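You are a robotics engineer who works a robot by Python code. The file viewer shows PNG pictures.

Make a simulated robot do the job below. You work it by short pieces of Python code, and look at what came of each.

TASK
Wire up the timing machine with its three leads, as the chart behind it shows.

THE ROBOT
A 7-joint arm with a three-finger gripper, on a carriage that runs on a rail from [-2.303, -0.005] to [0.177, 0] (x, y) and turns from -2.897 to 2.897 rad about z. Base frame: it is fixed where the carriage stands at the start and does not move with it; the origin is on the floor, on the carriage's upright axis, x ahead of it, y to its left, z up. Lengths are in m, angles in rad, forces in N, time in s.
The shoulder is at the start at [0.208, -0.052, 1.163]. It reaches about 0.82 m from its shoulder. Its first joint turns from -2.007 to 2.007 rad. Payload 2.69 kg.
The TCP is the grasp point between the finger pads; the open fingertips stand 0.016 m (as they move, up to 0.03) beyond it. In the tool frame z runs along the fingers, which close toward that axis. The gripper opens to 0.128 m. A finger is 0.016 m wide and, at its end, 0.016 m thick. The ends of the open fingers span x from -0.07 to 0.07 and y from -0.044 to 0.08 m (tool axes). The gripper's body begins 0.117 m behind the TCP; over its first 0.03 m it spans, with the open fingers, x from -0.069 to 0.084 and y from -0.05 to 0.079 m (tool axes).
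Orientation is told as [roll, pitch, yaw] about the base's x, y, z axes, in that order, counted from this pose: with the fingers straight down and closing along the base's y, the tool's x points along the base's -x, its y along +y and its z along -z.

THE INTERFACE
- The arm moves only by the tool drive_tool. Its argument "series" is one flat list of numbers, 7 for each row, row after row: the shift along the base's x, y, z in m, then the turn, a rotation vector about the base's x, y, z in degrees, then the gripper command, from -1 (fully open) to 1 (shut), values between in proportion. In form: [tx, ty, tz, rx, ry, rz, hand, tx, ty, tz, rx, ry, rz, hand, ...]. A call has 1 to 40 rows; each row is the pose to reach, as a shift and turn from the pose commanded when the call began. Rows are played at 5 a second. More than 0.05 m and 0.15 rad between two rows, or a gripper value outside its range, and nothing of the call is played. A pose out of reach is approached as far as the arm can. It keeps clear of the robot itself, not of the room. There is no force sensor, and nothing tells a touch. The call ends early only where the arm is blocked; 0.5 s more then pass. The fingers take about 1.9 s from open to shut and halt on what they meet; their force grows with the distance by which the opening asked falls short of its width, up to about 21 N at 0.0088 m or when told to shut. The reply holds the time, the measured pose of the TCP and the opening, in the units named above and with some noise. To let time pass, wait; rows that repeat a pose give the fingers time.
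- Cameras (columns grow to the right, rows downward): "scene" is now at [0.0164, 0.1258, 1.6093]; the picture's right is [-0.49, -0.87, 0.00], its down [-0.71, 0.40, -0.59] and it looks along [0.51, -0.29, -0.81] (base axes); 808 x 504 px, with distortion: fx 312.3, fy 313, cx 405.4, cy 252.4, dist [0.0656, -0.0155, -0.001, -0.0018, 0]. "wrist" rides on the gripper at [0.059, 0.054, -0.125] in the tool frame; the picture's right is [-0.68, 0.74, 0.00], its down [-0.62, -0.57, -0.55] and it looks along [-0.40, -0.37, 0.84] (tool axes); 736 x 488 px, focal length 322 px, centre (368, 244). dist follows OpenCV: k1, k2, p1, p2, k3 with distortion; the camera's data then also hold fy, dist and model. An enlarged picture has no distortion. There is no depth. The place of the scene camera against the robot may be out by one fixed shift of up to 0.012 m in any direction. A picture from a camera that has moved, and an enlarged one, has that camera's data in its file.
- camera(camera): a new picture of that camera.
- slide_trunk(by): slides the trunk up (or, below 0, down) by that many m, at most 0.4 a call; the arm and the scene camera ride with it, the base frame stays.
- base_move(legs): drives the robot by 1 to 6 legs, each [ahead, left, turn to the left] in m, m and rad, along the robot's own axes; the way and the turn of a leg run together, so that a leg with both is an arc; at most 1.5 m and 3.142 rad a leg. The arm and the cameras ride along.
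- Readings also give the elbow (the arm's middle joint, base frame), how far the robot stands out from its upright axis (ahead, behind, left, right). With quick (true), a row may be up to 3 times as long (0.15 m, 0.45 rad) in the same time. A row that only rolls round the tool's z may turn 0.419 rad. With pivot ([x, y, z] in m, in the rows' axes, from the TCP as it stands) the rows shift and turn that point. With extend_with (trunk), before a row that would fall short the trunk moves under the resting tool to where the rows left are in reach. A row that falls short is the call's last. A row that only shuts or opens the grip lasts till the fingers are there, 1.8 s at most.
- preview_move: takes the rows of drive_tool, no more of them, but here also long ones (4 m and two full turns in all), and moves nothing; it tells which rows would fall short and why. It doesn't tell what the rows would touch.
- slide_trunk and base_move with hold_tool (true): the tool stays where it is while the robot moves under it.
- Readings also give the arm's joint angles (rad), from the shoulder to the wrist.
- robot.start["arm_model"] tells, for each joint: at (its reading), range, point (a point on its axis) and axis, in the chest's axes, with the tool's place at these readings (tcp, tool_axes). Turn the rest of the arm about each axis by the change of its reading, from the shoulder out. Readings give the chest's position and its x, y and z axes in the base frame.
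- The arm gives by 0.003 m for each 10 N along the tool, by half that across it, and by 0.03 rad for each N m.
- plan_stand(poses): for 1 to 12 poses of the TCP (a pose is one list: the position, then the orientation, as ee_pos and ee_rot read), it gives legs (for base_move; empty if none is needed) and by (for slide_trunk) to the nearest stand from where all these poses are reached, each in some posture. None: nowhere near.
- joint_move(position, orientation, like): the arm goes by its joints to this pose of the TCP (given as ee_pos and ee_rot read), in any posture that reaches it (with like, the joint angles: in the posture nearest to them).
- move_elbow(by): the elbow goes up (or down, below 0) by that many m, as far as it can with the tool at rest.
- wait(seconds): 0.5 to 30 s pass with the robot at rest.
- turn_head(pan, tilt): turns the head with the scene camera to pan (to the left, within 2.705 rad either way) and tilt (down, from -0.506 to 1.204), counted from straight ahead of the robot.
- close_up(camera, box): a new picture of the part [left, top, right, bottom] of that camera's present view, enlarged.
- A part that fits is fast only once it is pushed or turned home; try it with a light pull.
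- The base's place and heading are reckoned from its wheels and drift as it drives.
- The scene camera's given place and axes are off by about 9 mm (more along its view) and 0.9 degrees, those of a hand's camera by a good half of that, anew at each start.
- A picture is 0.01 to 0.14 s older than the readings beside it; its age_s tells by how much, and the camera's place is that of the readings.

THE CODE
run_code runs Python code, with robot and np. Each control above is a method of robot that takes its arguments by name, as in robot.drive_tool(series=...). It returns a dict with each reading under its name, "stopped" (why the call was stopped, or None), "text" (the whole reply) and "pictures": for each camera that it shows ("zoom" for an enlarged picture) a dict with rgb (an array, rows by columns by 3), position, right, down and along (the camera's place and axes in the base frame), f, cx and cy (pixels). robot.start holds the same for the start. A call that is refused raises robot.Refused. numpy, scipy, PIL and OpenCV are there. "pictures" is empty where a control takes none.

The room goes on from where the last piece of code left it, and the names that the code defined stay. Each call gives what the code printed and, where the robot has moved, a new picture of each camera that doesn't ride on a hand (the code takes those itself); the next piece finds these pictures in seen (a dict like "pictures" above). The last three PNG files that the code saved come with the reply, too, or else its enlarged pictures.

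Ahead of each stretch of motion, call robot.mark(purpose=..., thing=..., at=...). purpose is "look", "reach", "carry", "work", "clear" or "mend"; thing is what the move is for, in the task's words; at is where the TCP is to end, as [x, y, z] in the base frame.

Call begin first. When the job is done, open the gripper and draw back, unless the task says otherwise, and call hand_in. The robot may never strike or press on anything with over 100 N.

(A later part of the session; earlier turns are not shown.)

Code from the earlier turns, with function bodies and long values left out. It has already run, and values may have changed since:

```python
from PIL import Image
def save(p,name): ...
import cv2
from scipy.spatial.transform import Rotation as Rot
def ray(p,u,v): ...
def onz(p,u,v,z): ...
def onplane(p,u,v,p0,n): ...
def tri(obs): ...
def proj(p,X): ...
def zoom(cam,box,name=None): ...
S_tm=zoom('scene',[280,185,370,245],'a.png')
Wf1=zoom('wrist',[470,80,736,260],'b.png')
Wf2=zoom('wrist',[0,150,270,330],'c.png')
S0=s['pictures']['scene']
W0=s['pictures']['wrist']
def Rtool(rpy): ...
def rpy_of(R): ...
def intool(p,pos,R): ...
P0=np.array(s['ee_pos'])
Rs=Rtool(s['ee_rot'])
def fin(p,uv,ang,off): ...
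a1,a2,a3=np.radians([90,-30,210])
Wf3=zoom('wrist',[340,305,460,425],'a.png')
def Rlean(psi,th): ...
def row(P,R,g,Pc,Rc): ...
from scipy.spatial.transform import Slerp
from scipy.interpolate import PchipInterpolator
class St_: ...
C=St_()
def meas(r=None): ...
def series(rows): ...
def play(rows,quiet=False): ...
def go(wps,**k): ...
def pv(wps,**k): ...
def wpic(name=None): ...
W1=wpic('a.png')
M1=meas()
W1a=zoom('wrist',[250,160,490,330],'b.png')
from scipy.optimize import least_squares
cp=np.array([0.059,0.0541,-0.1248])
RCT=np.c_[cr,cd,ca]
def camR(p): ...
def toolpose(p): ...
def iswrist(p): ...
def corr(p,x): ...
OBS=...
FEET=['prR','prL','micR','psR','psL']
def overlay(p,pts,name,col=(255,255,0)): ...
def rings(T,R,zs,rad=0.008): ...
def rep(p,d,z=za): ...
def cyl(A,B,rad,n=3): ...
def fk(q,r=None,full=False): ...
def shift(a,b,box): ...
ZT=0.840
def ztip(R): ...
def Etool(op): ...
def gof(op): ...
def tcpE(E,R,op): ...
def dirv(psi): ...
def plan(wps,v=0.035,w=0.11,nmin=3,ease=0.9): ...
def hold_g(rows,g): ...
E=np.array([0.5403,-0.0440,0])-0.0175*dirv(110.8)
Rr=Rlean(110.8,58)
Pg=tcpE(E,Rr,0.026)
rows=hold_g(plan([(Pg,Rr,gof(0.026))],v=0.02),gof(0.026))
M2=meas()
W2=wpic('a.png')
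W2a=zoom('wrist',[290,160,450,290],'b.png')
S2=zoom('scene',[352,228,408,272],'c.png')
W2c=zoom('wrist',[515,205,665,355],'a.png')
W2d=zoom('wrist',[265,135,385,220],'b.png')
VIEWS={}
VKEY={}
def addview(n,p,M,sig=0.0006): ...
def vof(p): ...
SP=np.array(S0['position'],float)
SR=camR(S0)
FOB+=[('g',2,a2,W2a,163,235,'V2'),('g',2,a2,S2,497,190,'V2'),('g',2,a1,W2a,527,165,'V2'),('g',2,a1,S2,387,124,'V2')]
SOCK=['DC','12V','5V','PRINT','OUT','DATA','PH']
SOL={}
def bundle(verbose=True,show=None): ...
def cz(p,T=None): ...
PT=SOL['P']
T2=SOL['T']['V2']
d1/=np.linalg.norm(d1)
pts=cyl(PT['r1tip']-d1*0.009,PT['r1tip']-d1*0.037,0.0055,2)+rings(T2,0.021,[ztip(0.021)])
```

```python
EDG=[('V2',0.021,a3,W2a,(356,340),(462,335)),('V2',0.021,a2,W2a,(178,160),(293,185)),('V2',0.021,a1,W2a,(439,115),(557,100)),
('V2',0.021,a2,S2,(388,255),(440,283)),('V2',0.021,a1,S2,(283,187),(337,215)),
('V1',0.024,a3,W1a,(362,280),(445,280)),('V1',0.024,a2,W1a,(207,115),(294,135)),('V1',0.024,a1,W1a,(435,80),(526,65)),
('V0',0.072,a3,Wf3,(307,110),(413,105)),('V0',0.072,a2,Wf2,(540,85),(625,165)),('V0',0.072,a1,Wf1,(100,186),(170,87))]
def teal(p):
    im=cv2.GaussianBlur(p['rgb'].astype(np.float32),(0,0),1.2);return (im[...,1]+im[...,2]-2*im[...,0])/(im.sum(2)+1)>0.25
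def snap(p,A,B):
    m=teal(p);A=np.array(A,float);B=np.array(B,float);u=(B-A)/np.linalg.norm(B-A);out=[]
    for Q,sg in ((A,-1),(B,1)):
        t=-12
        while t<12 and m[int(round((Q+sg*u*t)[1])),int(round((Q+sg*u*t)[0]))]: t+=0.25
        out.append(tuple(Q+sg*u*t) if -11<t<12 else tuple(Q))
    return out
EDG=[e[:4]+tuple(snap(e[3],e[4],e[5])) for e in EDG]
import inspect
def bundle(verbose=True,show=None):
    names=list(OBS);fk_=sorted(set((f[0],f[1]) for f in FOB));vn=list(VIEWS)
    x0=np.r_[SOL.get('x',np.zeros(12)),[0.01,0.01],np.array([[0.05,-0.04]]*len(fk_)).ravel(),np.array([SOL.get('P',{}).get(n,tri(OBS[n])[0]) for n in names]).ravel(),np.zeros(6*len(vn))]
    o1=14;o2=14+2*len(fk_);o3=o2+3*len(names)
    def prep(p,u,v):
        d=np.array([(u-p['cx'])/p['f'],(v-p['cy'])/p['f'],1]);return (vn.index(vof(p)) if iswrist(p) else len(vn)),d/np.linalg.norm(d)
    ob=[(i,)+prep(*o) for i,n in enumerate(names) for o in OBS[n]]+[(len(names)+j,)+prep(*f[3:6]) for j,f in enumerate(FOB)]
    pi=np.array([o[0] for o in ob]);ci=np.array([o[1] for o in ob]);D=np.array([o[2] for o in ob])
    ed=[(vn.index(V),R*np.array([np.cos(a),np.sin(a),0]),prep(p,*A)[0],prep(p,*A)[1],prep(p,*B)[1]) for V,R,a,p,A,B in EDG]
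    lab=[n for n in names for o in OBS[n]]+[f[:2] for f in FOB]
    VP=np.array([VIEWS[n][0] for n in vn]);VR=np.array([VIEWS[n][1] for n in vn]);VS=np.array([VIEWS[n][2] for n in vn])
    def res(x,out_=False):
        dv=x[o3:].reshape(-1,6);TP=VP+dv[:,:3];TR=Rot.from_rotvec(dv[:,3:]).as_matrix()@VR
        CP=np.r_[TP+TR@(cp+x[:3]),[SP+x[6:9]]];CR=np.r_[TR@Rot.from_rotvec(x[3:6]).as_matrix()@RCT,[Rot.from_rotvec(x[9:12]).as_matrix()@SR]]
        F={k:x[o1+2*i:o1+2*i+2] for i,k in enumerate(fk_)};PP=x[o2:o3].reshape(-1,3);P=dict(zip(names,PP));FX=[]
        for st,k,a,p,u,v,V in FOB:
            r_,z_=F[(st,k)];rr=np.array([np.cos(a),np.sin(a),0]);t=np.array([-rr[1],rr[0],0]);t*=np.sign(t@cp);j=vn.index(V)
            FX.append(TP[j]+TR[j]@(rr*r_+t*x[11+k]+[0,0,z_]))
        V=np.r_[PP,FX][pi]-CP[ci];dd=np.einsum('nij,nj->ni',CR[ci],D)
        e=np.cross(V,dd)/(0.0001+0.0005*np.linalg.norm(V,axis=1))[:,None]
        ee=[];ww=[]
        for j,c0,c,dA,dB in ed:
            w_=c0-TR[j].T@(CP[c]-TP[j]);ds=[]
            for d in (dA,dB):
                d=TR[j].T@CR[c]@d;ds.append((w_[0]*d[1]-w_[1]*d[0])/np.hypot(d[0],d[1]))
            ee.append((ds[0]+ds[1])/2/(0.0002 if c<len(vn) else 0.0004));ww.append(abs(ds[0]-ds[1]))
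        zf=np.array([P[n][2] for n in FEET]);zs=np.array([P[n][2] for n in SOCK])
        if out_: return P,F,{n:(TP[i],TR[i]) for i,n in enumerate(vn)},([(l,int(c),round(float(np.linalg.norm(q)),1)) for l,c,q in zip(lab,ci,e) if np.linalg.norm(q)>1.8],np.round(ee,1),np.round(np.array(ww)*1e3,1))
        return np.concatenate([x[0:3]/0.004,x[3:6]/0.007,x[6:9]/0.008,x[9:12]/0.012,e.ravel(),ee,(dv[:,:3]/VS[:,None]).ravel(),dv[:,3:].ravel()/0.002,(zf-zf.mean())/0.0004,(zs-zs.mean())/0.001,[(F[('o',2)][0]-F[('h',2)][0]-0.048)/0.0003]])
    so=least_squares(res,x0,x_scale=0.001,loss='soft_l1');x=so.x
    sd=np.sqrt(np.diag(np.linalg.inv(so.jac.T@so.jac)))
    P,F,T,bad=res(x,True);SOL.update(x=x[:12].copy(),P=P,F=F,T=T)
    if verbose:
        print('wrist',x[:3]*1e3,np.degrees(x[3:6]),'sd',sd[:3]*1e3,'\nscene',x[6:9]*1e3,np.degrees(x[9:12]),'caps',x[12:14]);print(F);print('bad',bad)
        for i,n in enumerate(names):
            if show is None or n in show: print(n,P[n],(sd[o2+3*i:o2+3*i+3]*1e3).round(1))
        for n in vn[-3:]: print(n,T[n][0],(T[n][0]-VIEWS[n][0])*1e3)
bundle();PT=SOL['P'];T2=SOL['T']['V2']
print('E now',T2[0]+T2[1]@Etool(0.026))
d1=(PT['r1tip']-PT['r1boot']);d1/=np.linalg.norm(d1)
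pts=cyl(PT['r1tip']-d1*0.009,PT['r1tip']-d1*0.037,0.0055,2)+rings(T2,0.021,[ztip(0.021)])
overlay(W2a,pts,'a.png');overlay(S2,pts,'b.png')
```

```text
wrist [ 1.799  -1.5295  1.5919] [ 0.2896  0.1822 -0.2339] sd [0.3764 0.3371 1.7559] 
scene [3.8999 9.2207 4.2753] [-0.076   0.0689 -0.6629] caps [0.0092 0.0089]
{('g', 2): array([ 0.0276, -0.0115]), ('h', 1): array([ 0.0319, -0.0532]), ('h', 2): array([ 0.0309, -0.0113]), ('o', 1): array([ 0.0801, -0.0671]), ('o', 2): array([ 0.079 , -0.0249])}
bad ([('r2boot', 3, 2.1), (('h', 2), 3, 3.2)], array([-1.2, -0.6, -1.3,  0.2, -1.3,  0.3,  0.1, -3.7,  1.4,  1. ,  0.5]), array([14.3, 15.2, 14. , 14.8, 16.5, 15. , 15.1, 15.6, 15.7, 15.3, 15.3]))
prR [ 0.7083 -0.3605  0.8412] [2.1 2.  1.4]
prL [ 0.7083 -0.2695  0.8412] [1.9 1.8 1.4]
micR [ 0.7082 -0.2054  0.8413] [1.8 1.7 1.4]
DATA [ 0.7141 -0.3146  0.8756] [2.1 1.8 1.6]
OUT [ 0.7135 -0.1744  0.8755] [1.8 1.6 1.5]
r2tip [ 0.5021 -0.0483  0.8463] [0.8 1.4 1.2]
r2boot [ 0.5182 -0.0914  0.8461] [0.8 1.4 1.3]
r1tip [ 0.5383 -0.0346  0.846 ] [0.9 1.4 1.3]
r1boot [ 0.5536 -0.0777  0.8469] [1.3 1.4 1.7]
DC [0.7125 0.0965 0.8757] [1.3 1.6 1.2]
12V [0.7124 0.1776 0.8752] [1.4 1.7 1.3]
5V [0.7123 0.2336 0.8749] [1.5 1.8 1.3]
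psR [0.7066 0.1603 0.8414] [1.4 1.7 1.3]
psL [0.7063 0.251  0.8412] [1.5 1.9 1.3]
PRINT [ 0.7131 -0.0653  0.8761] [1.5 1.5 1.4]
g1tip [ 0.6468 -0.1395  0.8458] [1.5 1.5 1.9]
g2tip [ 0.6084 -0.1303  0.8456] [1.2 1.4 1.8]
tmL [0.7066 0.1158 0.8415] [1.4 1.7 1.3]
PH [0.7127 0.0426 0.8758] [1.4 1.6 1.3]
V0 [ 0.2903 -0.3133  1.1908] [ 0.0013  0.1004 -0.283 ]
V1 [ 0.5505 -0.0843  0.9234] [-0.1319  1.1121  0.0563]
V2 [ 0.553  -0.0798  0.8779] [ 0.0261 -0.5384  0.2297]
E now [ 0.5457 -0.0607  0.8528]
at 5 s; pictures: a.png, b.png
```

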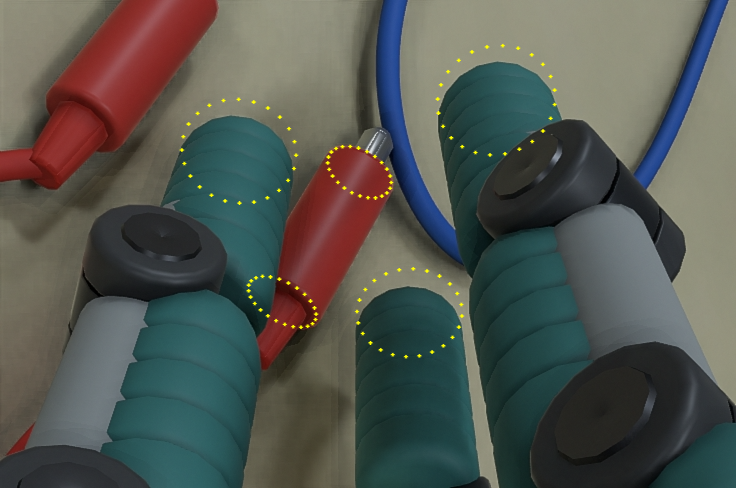

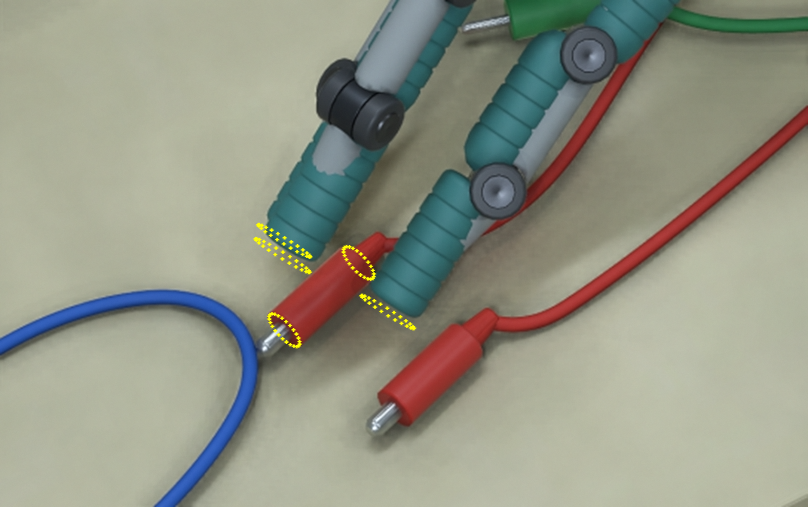

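```python
def ztip(R): return 0.029-(0.0663-np.sqrt(0.0667**2-(R+0.0088-0.04)**2))
off=C.P-T2[0];print('cmd-true',off)
Exy=np.array([0.5474,-0.0595])
def at(z,op): return tcpE([*Exy,z],Rr,op)+off
rows=[(at(0.8515,0.026),Rr,gof(0.026)),(at(0.8485,0.0225),Rr,gof(0.0225)),(at(0.8465,0.019),Rr,gof(0.019)),(at(0.8460,0.019),Rr,gof(0.019))]
r=play(rows)
W3a=zoom('wrist',[290,160,450,290],'a.png');S3=zoom('scene',[352,228,408,272],'b.png');print(toolpose(W3a)[0])
```

```text
cmd-true [ 0.0008  0.0003 -0.0003]
t 6.3 stopped None pos [ 0.553  -0.0783  0.8687] err mm [-1.9542 -1.2952  0.723 ] rot err deg [ 0.06 -0.04  0.06] open 0.0191
  q [0.435, 0.058, 1.665, 0.51, -0.206, 2.26, -1.798] elbow [0.4527, -0.1982, 1.1195] chest [-0.0007, 0.0006, 1.1827]
[ 0.5535 -0.0777  0.869 ]
at 6 s; pictures: scene, a.png, b.png
```

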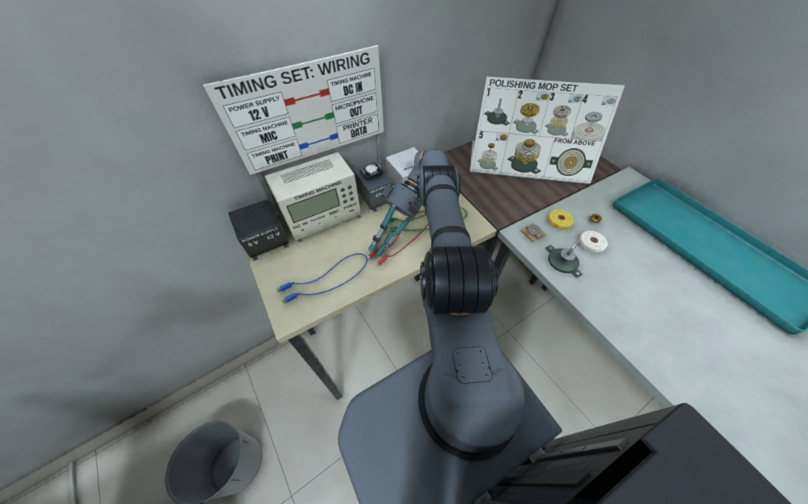

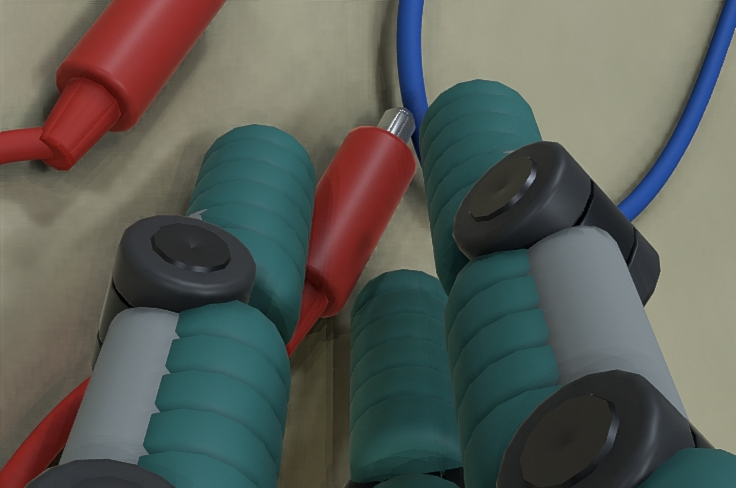

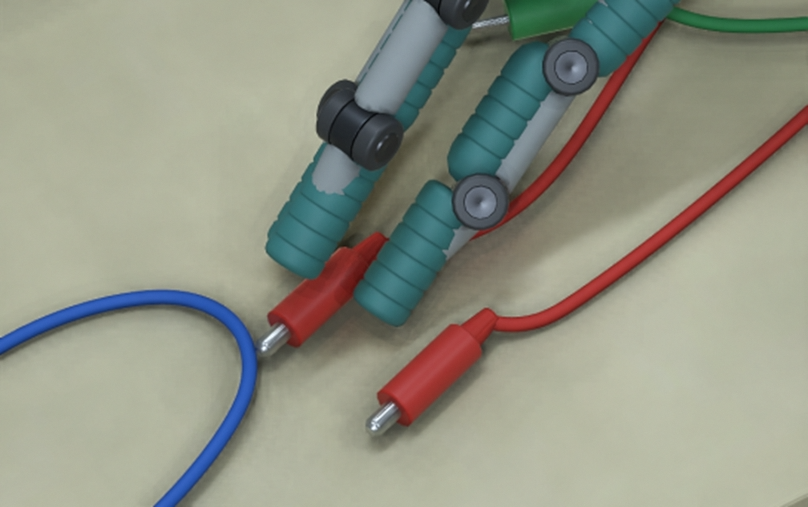

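```python
M3=meas();addview('V3',W3a,M3)
OBS['r2boot'].append((W3a,60,151));OBS['r1tip'].append((W3a,403,119))
bundle(show=['r1tip','r2boot']);PT=SOL['P'];T3=SOL['T']['V3'];print('E now',T3[0]+T3[1]@Etool(0.019))
Pn=C.P+np.array([0,0,-0.0006])
rows=[(Pn,Rr,gof(0.013)),(Pn,Rr,1.0)]
r=play(rows)
W4a=zoom('wrist',[290,160,450,290],'a.png');S4=zoom('scene',[352,228,408,272],'b.png');print(toolpose(W4a)[0])
```

```text
wrist [ 1.7181 -1.5568  1.6367] [ 0.2755  0.217  -0.2331] sd [0.374  0.3365 1.7069] 
scene [4.0516 9.3383 4.4828] [-0.0768  0.1133 -0.6548] caps [0.0091 0.0089]
{('g', 2): array([ 0.0276, -0.0114]), ('h', 1): array([ 0.0319, -0.0531]), ('h', 2): array([ 0.0309, -0.0112]), ('o', 1): array([ 0.0801, -0.067 ]), ('o', 2): array([ 0.079 , -0.0248])}
bad ([('r2boot', 4, 2.1), (('h', 2), 4, 3.2)], array([-1.2, -0.6, -1.3,  0.2, -1.4,  0.3,  0.1, -3.7,  1.4,  1. ,  0.5]), array([14.3, 15.2, 14. , 14.8, 16.5, 15. , 15.1, 15.6, 15.7, 15.3, 15.3]))
r2boot [ 0.5178 -0.0913  0.8459] [0.7 1.4 1.2]
r1tip [ 0.5381 -0.0345  0.8453] [0.8 1.5 1.2]
V1 [ 0.5503 -0.0843  0.9232] [-0.371   1.1554 -0.181 ]
V2 [ 0.5527 -0.0798  0.8776] [-0.2284 -0.5264 -0.0281]
V3 [ 0.5536 -0.0781  0.8692] [ 0.4336 -0.0087  0.4208]
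E now [ 0.5468 -0.0603  0.847 ]
t 11.9 stopped None pos [ 0.5561 -0.0779  0.8683] err mm [ 1.1458 -0.8952  0.923 ] rot err deg [-0.04  0.05 -0.  ] open 0.0143
  q [0.443, 0.045, 1.681, 0.478, -0.215, 2.281, -1.799] elbow [0.4511, -0.1998, 1.1175] chest [-0.0004, 0.0008, 1.1827]
[ 0.5561 -0.0772  0.8687]
at 13 s; pictures: scene, a.png, b.png
```

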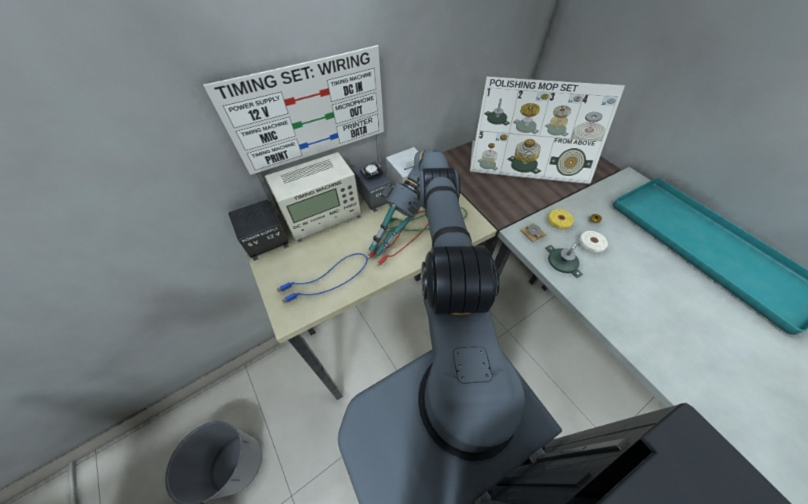

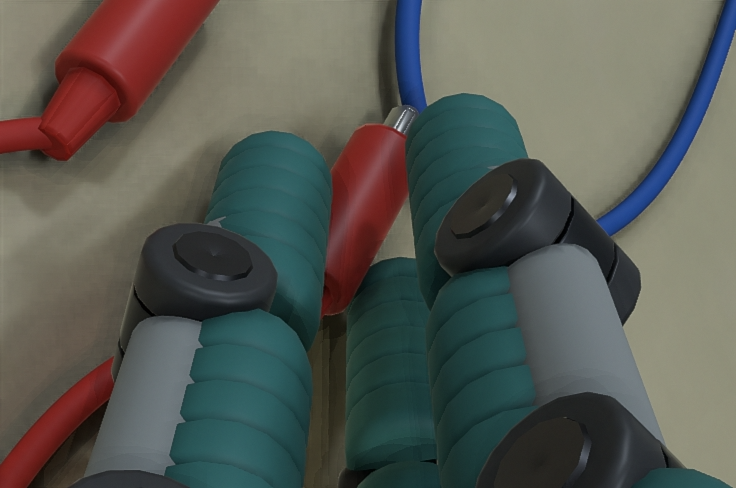

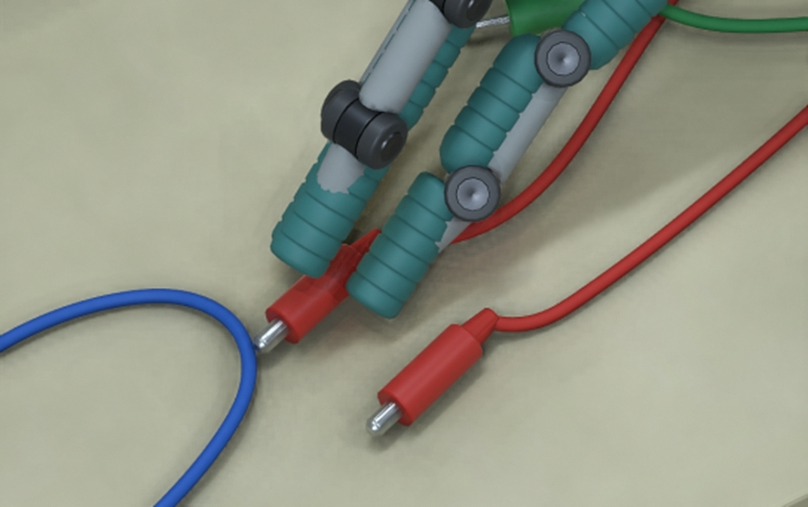

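```python
robot.mark(purpose='carry',thing='red lead, first plug to DC IN',at=[0.665,0.0965,0.897])
r=go([(C.P+[0,0.002,0.012],Rr,1.0,0.012),(C.P+[0.002,0.025,0.04],Rlean(104,58),1.0)],v=0.025)
W5a=zoom('wrist',[290,160,450,290],'a.png');S5=zoom('scene',[342,212,422,272],'b.png');M5=meas()
print(shift(W4a,W5a,(335,130,405,200)))
```

```text
t 14.1 stopped None pos [ 0.5573 -0.0536  0.9077] err mm [ 0.3458 -1.5952  0.323 ] rot err deg [-0.24 -0.06 -0.25] open 0.0143
  q [0.19, 0.377, 1.377, 1.018, -0.005, 1.943, -1.716] elbow [0.4566, -0.1863, 1.207] chest [-0.0001, 0.0005, 1.1838]
(-14, 24, 0.824)
at 15 s; pictures: scene, a.png, b.png
```

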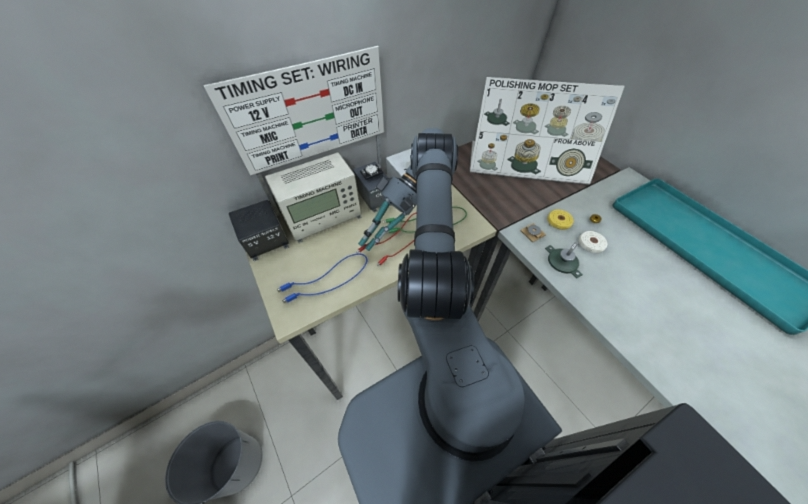

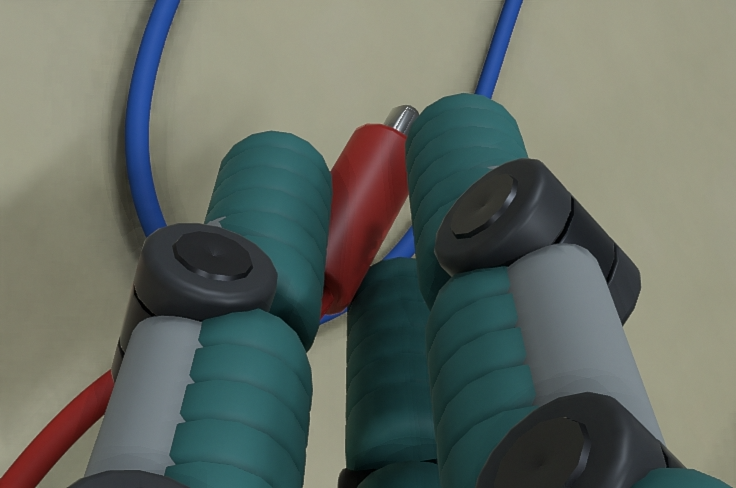

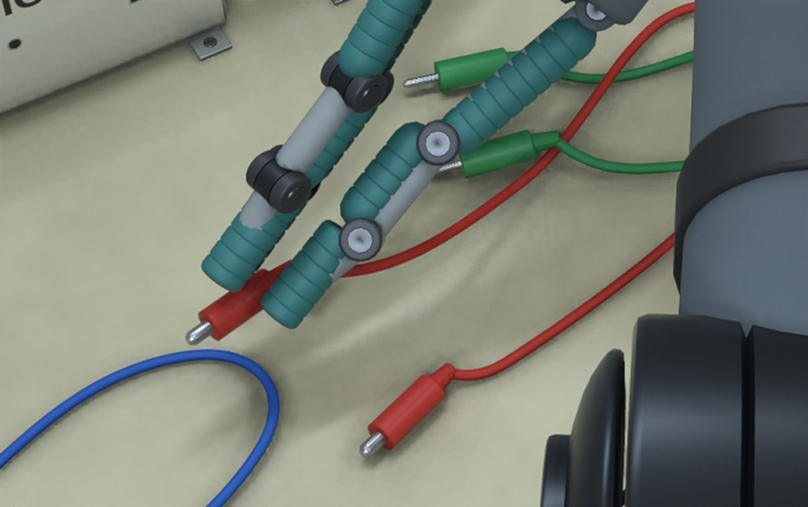

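```python
def wt(p):  # wrist picture in tool frame
    return cz(p,(np.zeros(3),np.eye(3)))
tipT=onplane(wt(W5a),404,117,[0,0,0],[1,0,0]);print('tip tool',tipT, Rlean(0,58)@tipT)
Ri=Rlean(0,58)
tgt=PT['DC']+[-0.02,0,0]-Ri@tipT;print(tgt)
rows=pv([([0.585,0.04,0.908],Rlean(52,58),1.0),(tgt,Ri,1.0)],w=0.12)
r=play(rows);M6=meas()
W6=wpic('a.png');W6a=zoom('wrist',[330,140,450,230],'b.png');S6=zoom('scene',[270,205,340,265],'c.png');print(toolpose(W6)[0])
```

```text
tip tool [0.     0.005  0.0496] [ 0.0447  0.     -0.0221]
[0.6475 0.0967 0.8973]
18 every row is in reach
t 20.8 stopped None pos [0.6473 0.0942 0.8969] err mm [-0.1684 -2.5431 -0.4055] rot err deg [-0.17  0.13 -0.24] open 0.0143
  q [-1.105, 1.258, 1.108, 2.142, 2.634, 1.316, -1.962] elbow [0.398, 0.0992, 1.2779] chest [-0.0003, 0.0007, 1.1838]
[0.6485 0.0963 0.8957]
at 22 s; pictures: scene, a.png, b.png, c.png
```

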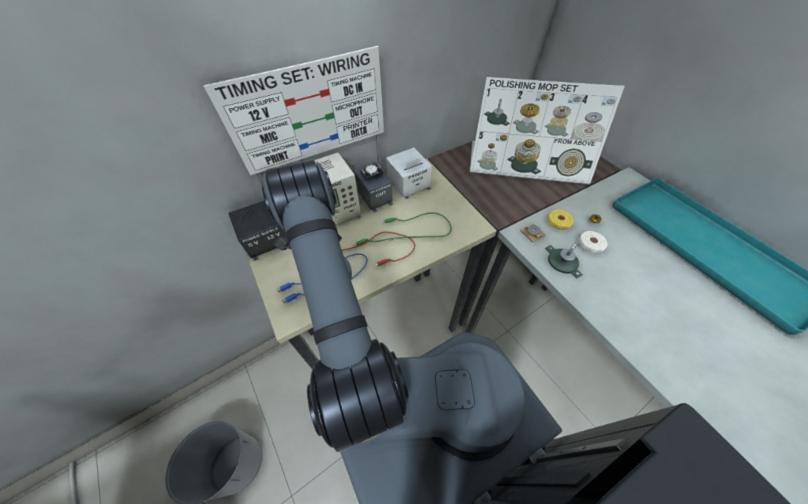

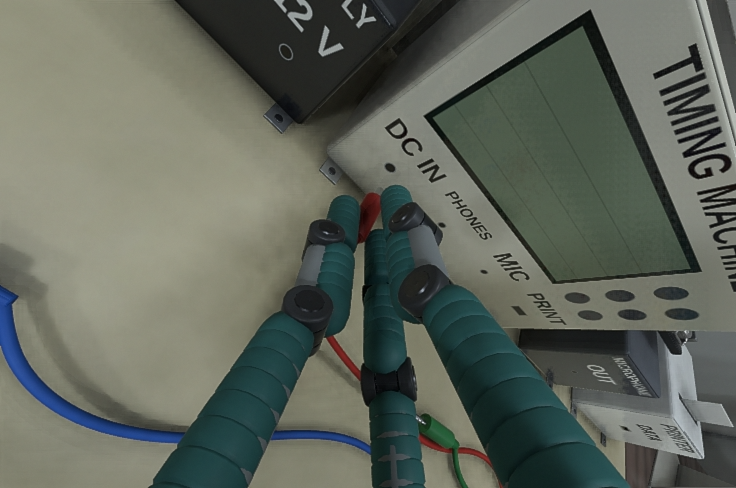

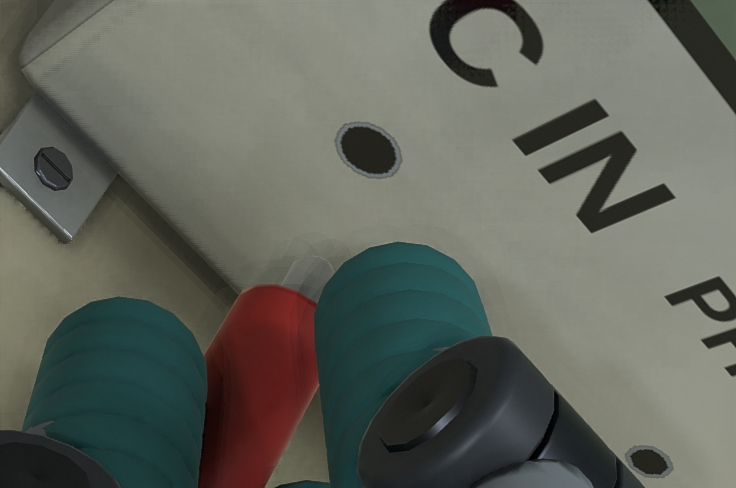

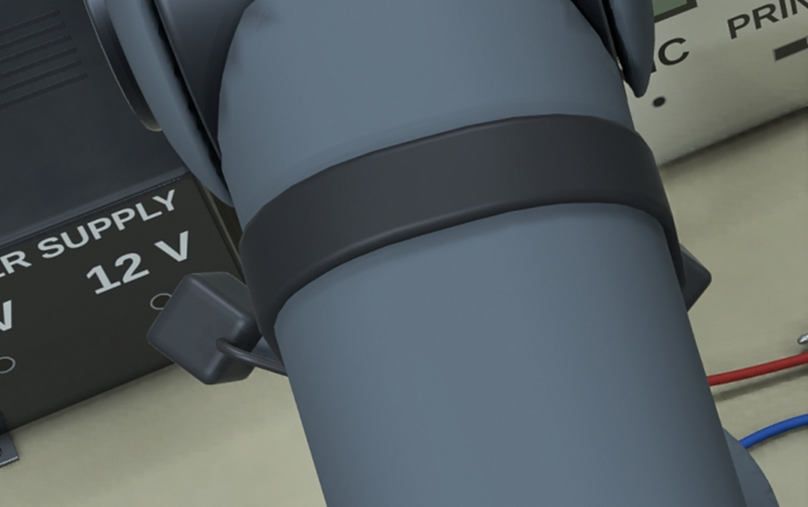

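```python
W6b=zoom('wrist',[245,35,365,140],'a.png');W6c=zoom('wrist',[425,210,565,325],'b.png');W6d=zoom('wrist',[520,340,680,460],'c.png')
def blob(p,u,v,rad=30,dark=True):
    # centre of the dark hole (or bright ring) near u,v
    g=cv2.GaussianBlur(cv2.cvtColor(p['rgb'],cv2.COLOR_RGB2GRAY),(0,0),1).astype(float)
    l,t=max(0,int(u-rad)),max(0,int(v-rad));w=g[t:int(v+rad),l:int(u+rad)]
    c=g[int(v),int(u)];hi=np.percentile(w,97);m=(w<(c+hi)/2).astype(np.uint8)
    n,lb=cv2.connectedComponents(m,connectivity=4);k=lb[int(v)-t,int(u)-l];ys,xs=np.nonzero(lb==k)
    return round(xs.mean()+l,1),round(ys.mean()+t,1),len(xs)
print(blob(W6a,368,150,45),blob(W6a,649,461,26))
```

```text
(np.float64(368.0), np.float64(149.7), 2025) (np.float64(648.6), np.float64(461.6), 743)
at 25 s; pictures: a.png, b.png, c.png
```

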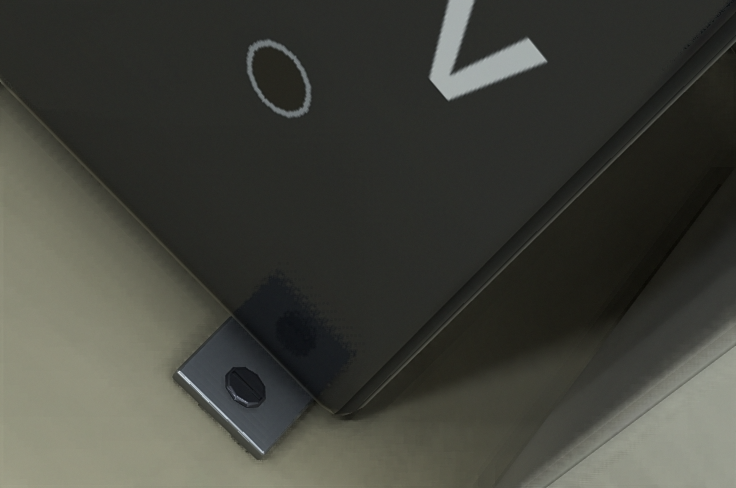

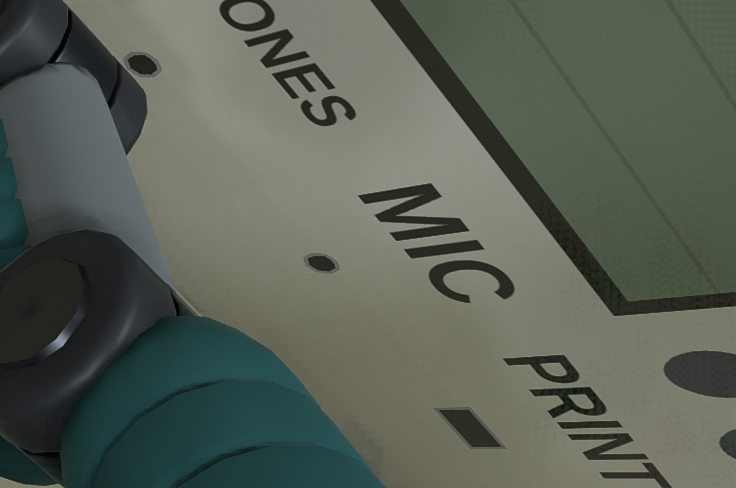

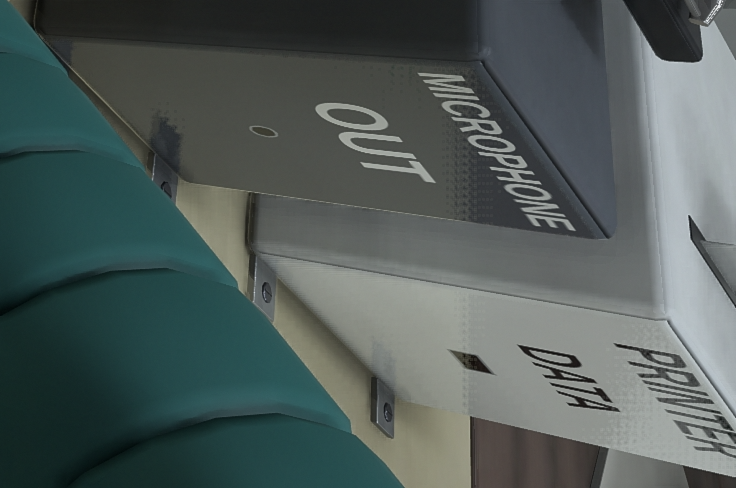

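```python
addview('V6',W6,M6,0.001)
OBS['DC'].append((W6a,368,149.7));OBS['PH']+=[(W6a,648.6,461.6)];OBS['tmL'].append((W6a,53.5,168));OBS['12V'].append((W6b,279,78));OBS['psR'].append((W6b,245,386))
OBS['MIC']=[(W6c,321.5,263),(S_tm,490,268)];SOCK.append('MIC');OBS['PRINT'].append((W6c,470.5,428));OBS['OUT'].append((W6d,263.5,131.5));OBS['DATA'].append((W6d,471.5,362))
OBS['prL'].append((W6d,267.5,292));OBS['prR'].append((W6d,388,411))
bundle();PT=SOL['P'];T6=SOL['T']['V6']
print('rot dev',np.degrees(Rot.from_matrix(T6[1]@Ri.T).as_rotvec()))
print('hole dia',2*np.sqrt(2025/np.pi/abs(ray(cz(W6a),368,150)[1][0]))/W6a['f']*np.linalg.norm(cz(W6a)['position']-PT['DC']))
Wz=zoom('wrist',[355,178,400,223],'a.png')
im=Wz['rgb'].astype(float);Image.fromarray(np.clip((im-60)*2.2,0,255).astype(np.uint8)).save('b.png')
```

```text
Traceback (most recent call last):
  File "code25", line 5, in <module>
    bundle();PT=SOL['P'];T6=SOL['T']['V6']
    ~~~~~~^^
  File "code19", line 22, in bundle
    ob=[(i,)+prep(*o) for i,n in enumerate(names) for o in OBS[n]]+[(len(names)+j,)+prep(*f[3:6]) for j,f in enumerate(FOB)]
             ~~~~^^^^
  File "code19", line 21, in prep
    d=np.array([(u-p['cx'])/p['f'],(v-p['cy'])/p['f'],1]);return (vn.index(vof(p)) if iswrist(p) else len(vn)),d/np.linalg.norm(d)
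                                                                           ~~~^^^
  File "code18", line 6, in vof
    def vof(p): return VKEY[tuple(np.round(p['position'],4))]
                       ~~~~^^^^^^^^^^^^^^^^^^^^^^^^^^^^^^^^^^
KeyError: (np.float64(0.5716), np.float64(0.1554), np.float64(1.0077))
at 25 s; pictures: none, as the robot has not moved
```

```python
W6e=zoom('wrist',[330,140,450,230]);print(W6e['position'],W6b['position'],W6c['position'],W6d['position'],W6a['position'])
print(blob(W6e,368,150,45),shift(W6a,W6e,(10,120,110,230)),shift(W6a,W6e,(620,435,680,485)))
for i,p in enumerate([W6b,W6c,W6d,W6e]):
    if tuple(np.round(p['position'],4)) not in VKEY: addview('V6b%d'%i,p,M6,0.0012)
Wz=zoom('wrist',[355,178,400,223],'a.png')
im=Wz['rgb'].astype(float);Image.fromarray(np.clip((im-60)*2.2,0,255).astype(np.uint8)).save('b.png');save(W6e,'c.png')
```

```text
[0.5716 0.1554 1.0077] [0.5716 0.1554 1.0077] [0.5716 0.1554 1.0077] [0.5716 0.1554 1.0077] [0.5716 0.1554 1.0077]
(np.float64(368.1), np.float64(150.1), 2027) (0, 0, 0.991) (0, 0, 0.996)
at 27 s; pictures: a.png, b.png, c.png
```

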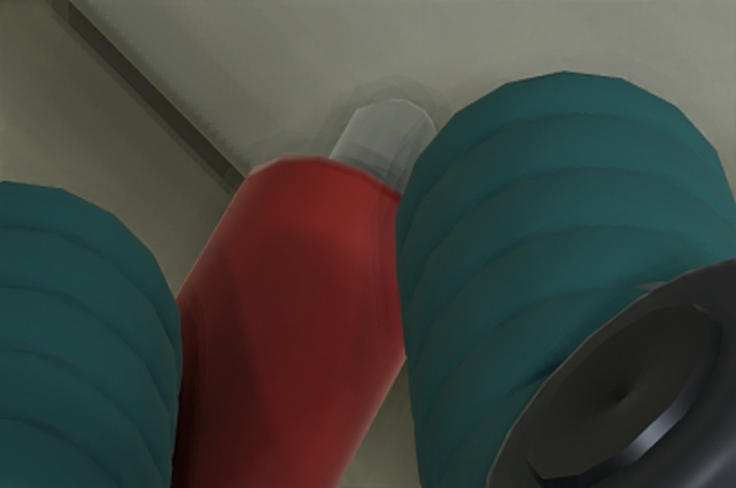

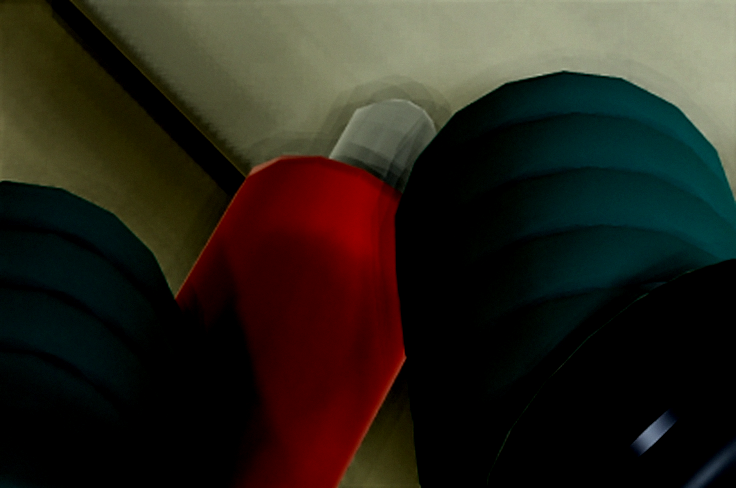

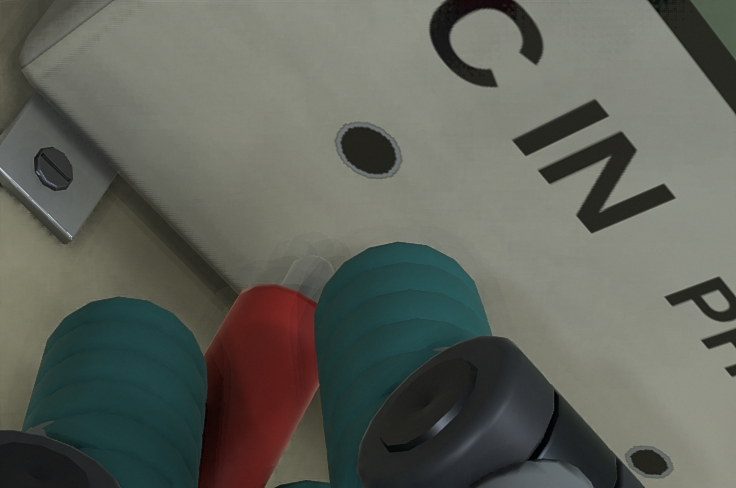

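```python
del VIEWS['V6'];VKEY={k:v for k,v in VKEY.items() if v!='V6'}
bundle();PT=SOL['P'];T6=SOL['T']['V6b0']
print('rot dev',np.degrees(Rot.from_matrix(T6[1]@Ri.T).as_rotvec()))
print('hole dia',2*np.sqrt(2025/np.pi/abs(ray(cz(W6a),368,150)[1][0]))/W6a['f']*np.linalg.norm(cz(W6a)['position']-PT['DC']))
# "level" frame L: tool turned back by the lean: x forward, y left, z up, origin TCP
def wl(p,th=58): return cz(p,(np.zeros(3),Rlean(0,th)))
def redmask(p,col='r'):
    im=cv2.GaussianBlur(p['rgb'].astype(np.float32),(0,0),1.0);R_,G_,B_=im[...,0],im[...,1],im[...,2];S=im.sum(2)+1
    return {'r':(R_-G_)/S,'g':(G_-np.maximum(R_,B_))/S,'b':(B_-G_)/S}[col]
def edge(p,A,n,col='r',L=12):
    from scipy.ndimage import map_coordinates
    m=redmask(p,col);n=np.array(n,float);n/=np.linalg.norm(n);t=np.arange(-L,L+.01,0.25);v=map_coordinates(m,[A[1]+n[1]*t,A[0]+n[0]*t],order=1)
    h=(v[:12].mean()+v[-12:].mean())/2;i=np.argmax(v<h);return np.array(A)+n*t[i]
Lp=[edge(Wz,a,(-.87,-.5)) for a in ((186,283),(210,241),(238,192))];Rp=[edge(Wz,a,(.88,.47)) for a in ((343,475),(368,425),(398,370))]
print(Lp,Rp)
def linedist(o,d,A,ax):
    n=np.cross(d,ax);return abs((A-o)@n)/np.linalg.norm(n)
def axis_of(yaw,pit): return np.array([np.cos(pit)*np.cos(yaw),np.cos(pit)*np.sin(yaw),np.sin(pit)])
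q=wl(Wz)
for yaw in (-2,0,2):
    def f(x):
        A=np.array([0.017,0,x[0]]);ax=axis_of(np.radians(yaw),x[1]);return [1e3*(linedist(*ray(q,*e),A,ax)-x[2]) for e in Lp+Rp]
    so=least_squares(f,[-0.022,0,0.0055],x_scale=0.001);A=np.array([0.017,0,so.x[0]]);ax=axis_of(np.radians(yaw),so.x[1])
    o,d=ray(q,394,127);t=np.linalg.lstsq(np.c_[ax,-d],o-A,rcond=None)[0]
    print(yaw,so.x[0],np.degrees(so.x[1]),so.x[2],so.fun.round(2),'tip',A+ax*t[0],'miss',np.linalg.norm(A+ax*t[0]-o-d*t[1]))
# scene cross-check
T5=(0.7*M5[0]+0.3*toolpose(W5a)[0],M5[1]);qs=intool(cz(S5),T5[0],T5[1]@Rlean(0,58).T)
rr=np.array([np.cos(a2),np.sin(a2),0]);tt=np.array([-rr[1],rr[0],0])
K=Rlean(0,58)@onplane(wt(W5a),212,252,tt*0.0089,tt);du=np.array([360,239.5])-proj(qs,K);print('du',du)
print(tri([(wl(W5a),404,117),(qs,192-du[0],337-du[1])]))
print('DC in L',Ri@T6[1].T@(PT['DC']-T6[0]))
```

```text
wrist [ 1.7566 -1.8218  2.561 ] [ 0.1715  0.226  -0.278 ] sd [0.3236 0.2496 0.972 ] 
scene [4.6396 9.6587 4.2575] [-0.0358  0.1509 -0.7034] caps [0.0093 0.009 ]
{('g', 2): array([ 0.0277, -0.0105]), ('h', 1): array([ 0.0319, -0.0523]), ('h', 2): array([ 0.0309, -0.0104]), ('o', 1): array([ 0.0799, -0.0662]), ('o', 2): array([ 0.0789, -0.024 ])}
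bad ([('r2boot', 5, 2.2), (('h', 2), 5, 3.3)], array([-1.4, -0.6, -1.5,  0.3, -1.2,  0.1,  0.1, -3.8,  1.1,  0.9,  0.3]), array([14.3, 15.3, 14. , 14.8, 16.5, 15. , 15.1, 15.6, 15.7, 15.3, 15.4]))
prR [ 0.7068 -0.3593  0.8412] [1.2 1.1 1. ]
prL [ 0.7065 -0.2685  0.8412] [1.1 1.  0.9]
micR [ 0.7066 -0.2045  0.8412] [1.2 0.9 1. ]
DATA [ 0.7126 -0.3135  0.8751] [1.2 1.  1. ]
OUT [ 0.7121 -0.1736  0.8751] [0.9 0.9 0.9]
r2tip [ 0.5014 -0.0476  0.8457] [0.5 0.8 0.8]
r2boot [ 0.5175 -0.0906  0.8457] [0.5 0.7 0.9]
r1tip [ 0.5376 -0.0339  0.8452] [0.5 0.9 0.9]
r1boot [ 0.5528 -0.077   0.8464] [1.1 0.8 1.4]
DC [0.7115 0.097  0.8753] [0.8 0.9 0.8]
12V [0.7115 0.178  0.8751] [0.9 1.  0.9]
5V [0.7113 0.234  0.8748] [1.  1.2 0.9]
psR [0.7055 0.1606 0.8413] [0.9 1.  0.9]
psL [0.7053 0.2514 0.8411] [1.  1.2 1. ]
PRINT [ 0.7119 -0.0646  0.8754] [0.8 0.8 0.8]
g1tip [ 0.6456 -0.1387  0.8455] [1.2 0.8 1.6]
g2tip [ 0.6074 -0.1295  0.8452] [0.9 0.8 1.4]
tmL [0.7056 0.1164 0.8413] [0.8 0.9 0.9]
PH [0.7116 0.0431 0.8753] [0.8 0.9 0.8]
MIC [ 0.7116 -0.0107  0.8754] [1. 1. 1.]
V2 [ 0.5527 -0.0798  0.8777] [-0.2614 -0.603   0.0137]
V3 [ 0.5536 -0.0781  0.8692] [ 0.4023 -0.0181  0.4429]
V6b0 [0.6478 0.0949 0.8965] [ 0.1796  0.1548 -0.0056]
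rot dev [-0.1432  0.1131 -0.0989]
hole dia 0.006961852034196342
[array([185.133 , 282.5017]), array([209.5665, 240.7509]), array([237.5665, 191.7509])] [array([341.4564, 474.1756]), array([367.7795, 424.8822]), array([398.6616, 370.3533])]
-2 -0.022497544327322268 -3.446112058561628 0.0059215856843221676 [-0.04 -0.01  0.05 -0.02 -0.03  0.05] tip [ 0.0485 -0.0011 -0.0244] miss 0.0005121971731172556
0 -0.02245280059573766 0.8386278112954586 0.005867912207101623 [-0.03 -0.01  0.04 -0.01 -0.03  0.04] tip [ 0.0463  0.     -0.022 ] miss 0.0005019373470935488
2 -0.022413505638647684 5.113059453107643 0.00582054115437579 [-0.01 -0.01  0.03 -0.   -0.03  0.03] tip [ 0.0444  0.001  -0.02  ] miss 0.0004932076471892967
du [0.5746 1.2481]
(array([ 0.0458, -0.0002, -0.0226]), [0.0002, 0.0002])
DC in L [ 0.0637  0.0023 -0.0211]
at 27 s; pictures: none, as the robot has not moved
```

```python
BOX=[310,70,490,250]
def gray(p): return cv2.cvtColor(p['rgb'],cv2.COLOR_RGB2GRAY)
def satmask(p):
    im=cv2.GaussianBlur(p['rgb'].astype(np.float32),(0,0),2);return (im.max(2)-im.min(2))/(im.max(2)+25)>0.22
def makeref(p,T,S,ylim=(-0.05,0.05),zlim=(-0.028,0.05)):
    q=cz(p,T);g=gray(p);bad=cv2.dilate(satmask(p).astype(np.uint8),np.ones((25,25),np.uint8))
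    fs=cv2.goodFeaturesToTrack(cv2.GaussianBlur(g,(0,0),1.5),150,0.02,14,mask=(1-bad)*255,blockSize=9).reshape(-1,2)
    X=[onplane(q,u,v,S,[1,0,0]) for u,v in fs]
    X=[x for x in X if ylim[0]<x[1]-S[1]<ylim[1] and zlim[0]<x[2]-S[2]<zlim[1]]
    return dict(q=q,g=g,X=np.array(X),S=np.array(S))
def track(ref,p,T,verbose=True):
    g=gray(p);S=ref['S'];T0_=T;Tc=T
    for it,sw in enumerate((30,8)):
        q=cz(p,Tc);cs=[S+[0,a,b] for a in(-.02,.02) for b in(-.02,.02)]
        H=cv2.getPerspectiveTransform(np.float32([proj(ref['q'],c) for c in cs]),np.float32([proj(q,c) for c in cs]))
        wg=cv2.warpPerspective(ref['g'],H,g.shape[::-1],flags=cv2.INTER_CUBIC);h=14;XX=[];UV=[]
        for X in ref['X']:
            uv=proj(q,X);u,v=np.round(uv).astype(int)
            if not(h+sw<u<g.shape[1]-h-sw-1 and h+sw<v<g.shape[0]-h-sw-1): continue
            m=cv2.matchTemplate(g[v-h-sw:v+h+sw+1,u-h-sw:u+h+sw+1],wg[v-h:v+h+1,u-h:u+h+1],cv2.TM_CCOEFF_NORMED);_,sc,_,(i,j)=cv2.minMaxLoc(m)
            if sc<0.9 or not(0<i<2*sw and 0<j<2*sw): continue
            di=0.5*(m[j,i-1]-m[j,i+1])/(m[j,i-1]-2*m[j,i]+m[j,i+1]-1e-9);dj=0.5*(m[j-1,i]-m[j+1,i])/(m[j-1,i]-2*m[j,i]+m[j+1,i]-1e-9)
            XX.append(X);UV.append(uv+[i-sw+di,j-sw+dj])
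        def mk(x): return (T0_[0]+x[:3],Rot.from_rotvec(x[3:]).as_matrix()@T0_[1])
        def f(x):
            q=cz(p,mk(x));return np.r_[np.concatenate([proj(q,X)-uv for X,uv in zip(XX,UV)])/0.5,x[:3]/0.002,x[3:]/0.004]
        so=least_squares(f,np.zeros(6),x_scale=0.001,loss='soft_l1');Tc=mk(so.x)
    if verbose: print('track n',len(XX),'rms px',np.median(abs(so.fun[:-6]))*0.5,'dev from reading',so.x[:3]*1e3,np.degrees(so.x[3:]))
    return Tc
Wr=zoom('wrist',BOX);ref=makeref(Wr,T6,PT['DC']);print(len(ref['X']))
tipL=np.array([0.046,-0.0001,-0.0223]);tipT=Ri.T@tipL
def offs(T): return ref['S']-(T[0]+T[1]@tipT)
print(offs(T6))
r=go([(C.P+offs(T6)-[0.003,0,0],Ri,1.0)],v=0.008)
def look(names=('a.png',)):
    p=zoom('wrist',BOX);T=track(ref,p,meas());z=zoom('wrist',[355,165,415,225],names[0]);print('hole - tip mm',offs(T)*1e3);return T,z
T7,Z7=look()
```

```text
33
[0.0177 0.0023 0.0012]
t 30.4 stopped None pos [0.6623 0.0985 0.9001] err mm [ 0.1183 -0.5839  1.6381] rot err deg [-0.17  0.13 -0.18] open 0.0143
  q [-1.077, 1.211, 1.101, 2.101, 2.665, 1.262, -1.934] elbow [0.4068, 0.101, 1.2823] chest [-0.0003, 0.0006, 1.1838]
track n 26 rms px 0.041571529313699784 dev from reading [ 0.089  -1.2302 -1.3758] [-0.0387  0.0475 -0.0281]
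hole - tip mm [ 3.1881  0.1253 -1.001 ]
at 31 s; pictures: scene, a.png
```

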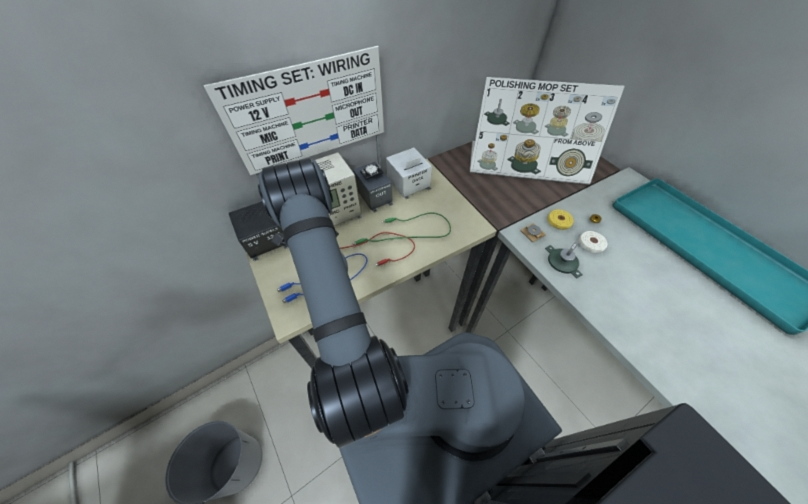

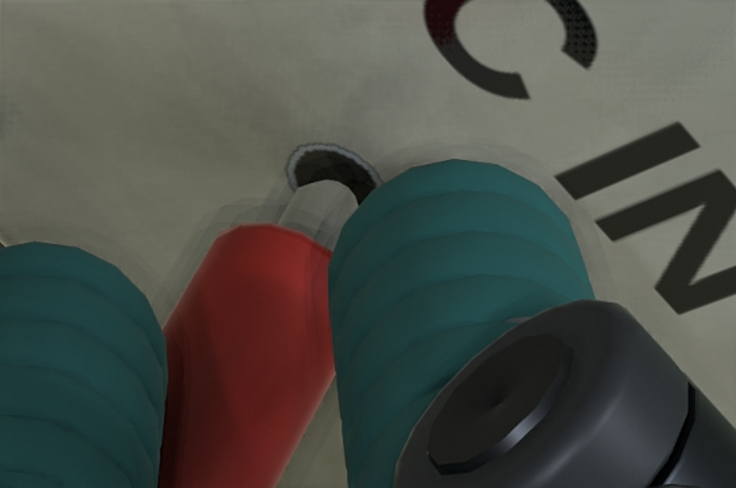

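```python
robot.mark(purpose='work',thing='press red plug into DC IN',at=[0.675,0.097,0.8977])
b=C.P+[0,0.0001,-0.0009]
r=play([(b+[0.001,0,0],Ri,1.0),(b+[0.003,0,0],Ri,1.0),(b+[0.0055,0,0],Ri,1.0),(b+[0.007,0,0],Ri,1.0)])
T8,Z8=look()
```

```text
t 32.1 stopped None pos [0.6662 0.0981 0.8993] err mm [-2.9817 -1.0839  1.7381] rot err deg [-0.29  0.36 -0.07] open 0.0143
  q [-1.063, 1.192, 1.105, 2.084, 2.677, 1.237, -1.923] elbow [0.4063, 0.101, 1.2801] chest [-0.0014, 0.0006, 1.185]
track n 22 rms px 0.038785976382513354 dev from reading [ 0.8247 -0.7499 -1.695 ] [ 0.0605  0.0362 -0.1564]
hole - tip mm [-1.3617  0.0625  0.2928]
at 33 s; pictures: scene, a.png
```

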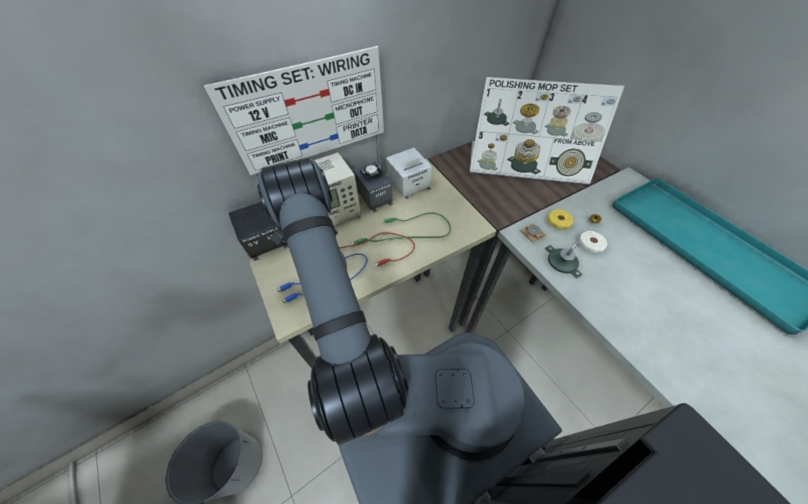

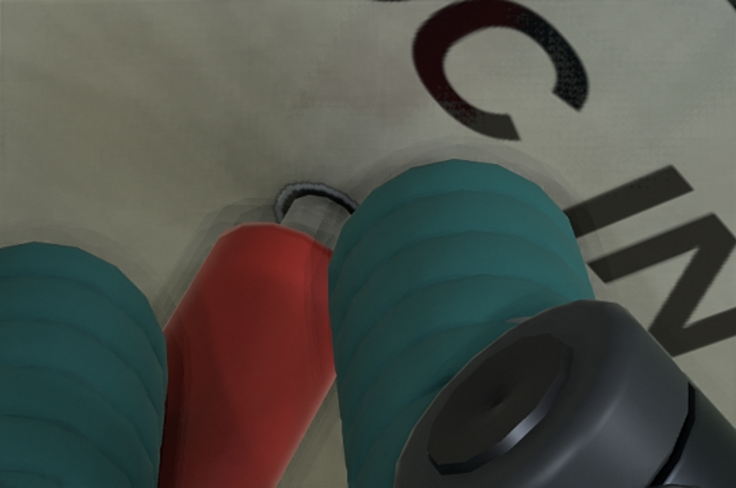

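```python
b=C.P.copy()
r=play([(b+[0.0015,0,0],Ri,1.0),(b+[0.003,0,0],Ri,1.0),(b+[0.004,0,0],Ri,1.0)])
T9,Z9=look()
```

```text
t 35.4 stopped None pos [0.6688 0.0982 0.8984] err mm [-4.3817 -0.9839  0.8381] rot err deg [-0.17  0.59 -0.18] open 0.0143
  q [-1.054, 1.18, 1.103, 2.075, 2.688, 1.216, -1.915] elbow [0.4066, 0.1006, 1.2842] chest [-0.0021, 0.0001, 1.1842]
track n 21 rms px 0.023733974447651462 dev from reading [ 0.2895 -0.7789 -1.0133] [-0.0481  0.0595 -0.0748]
hole - tip mm [-3.3262  0.0158  0.7127]
at 36 s; pictures: scene, a.png
```

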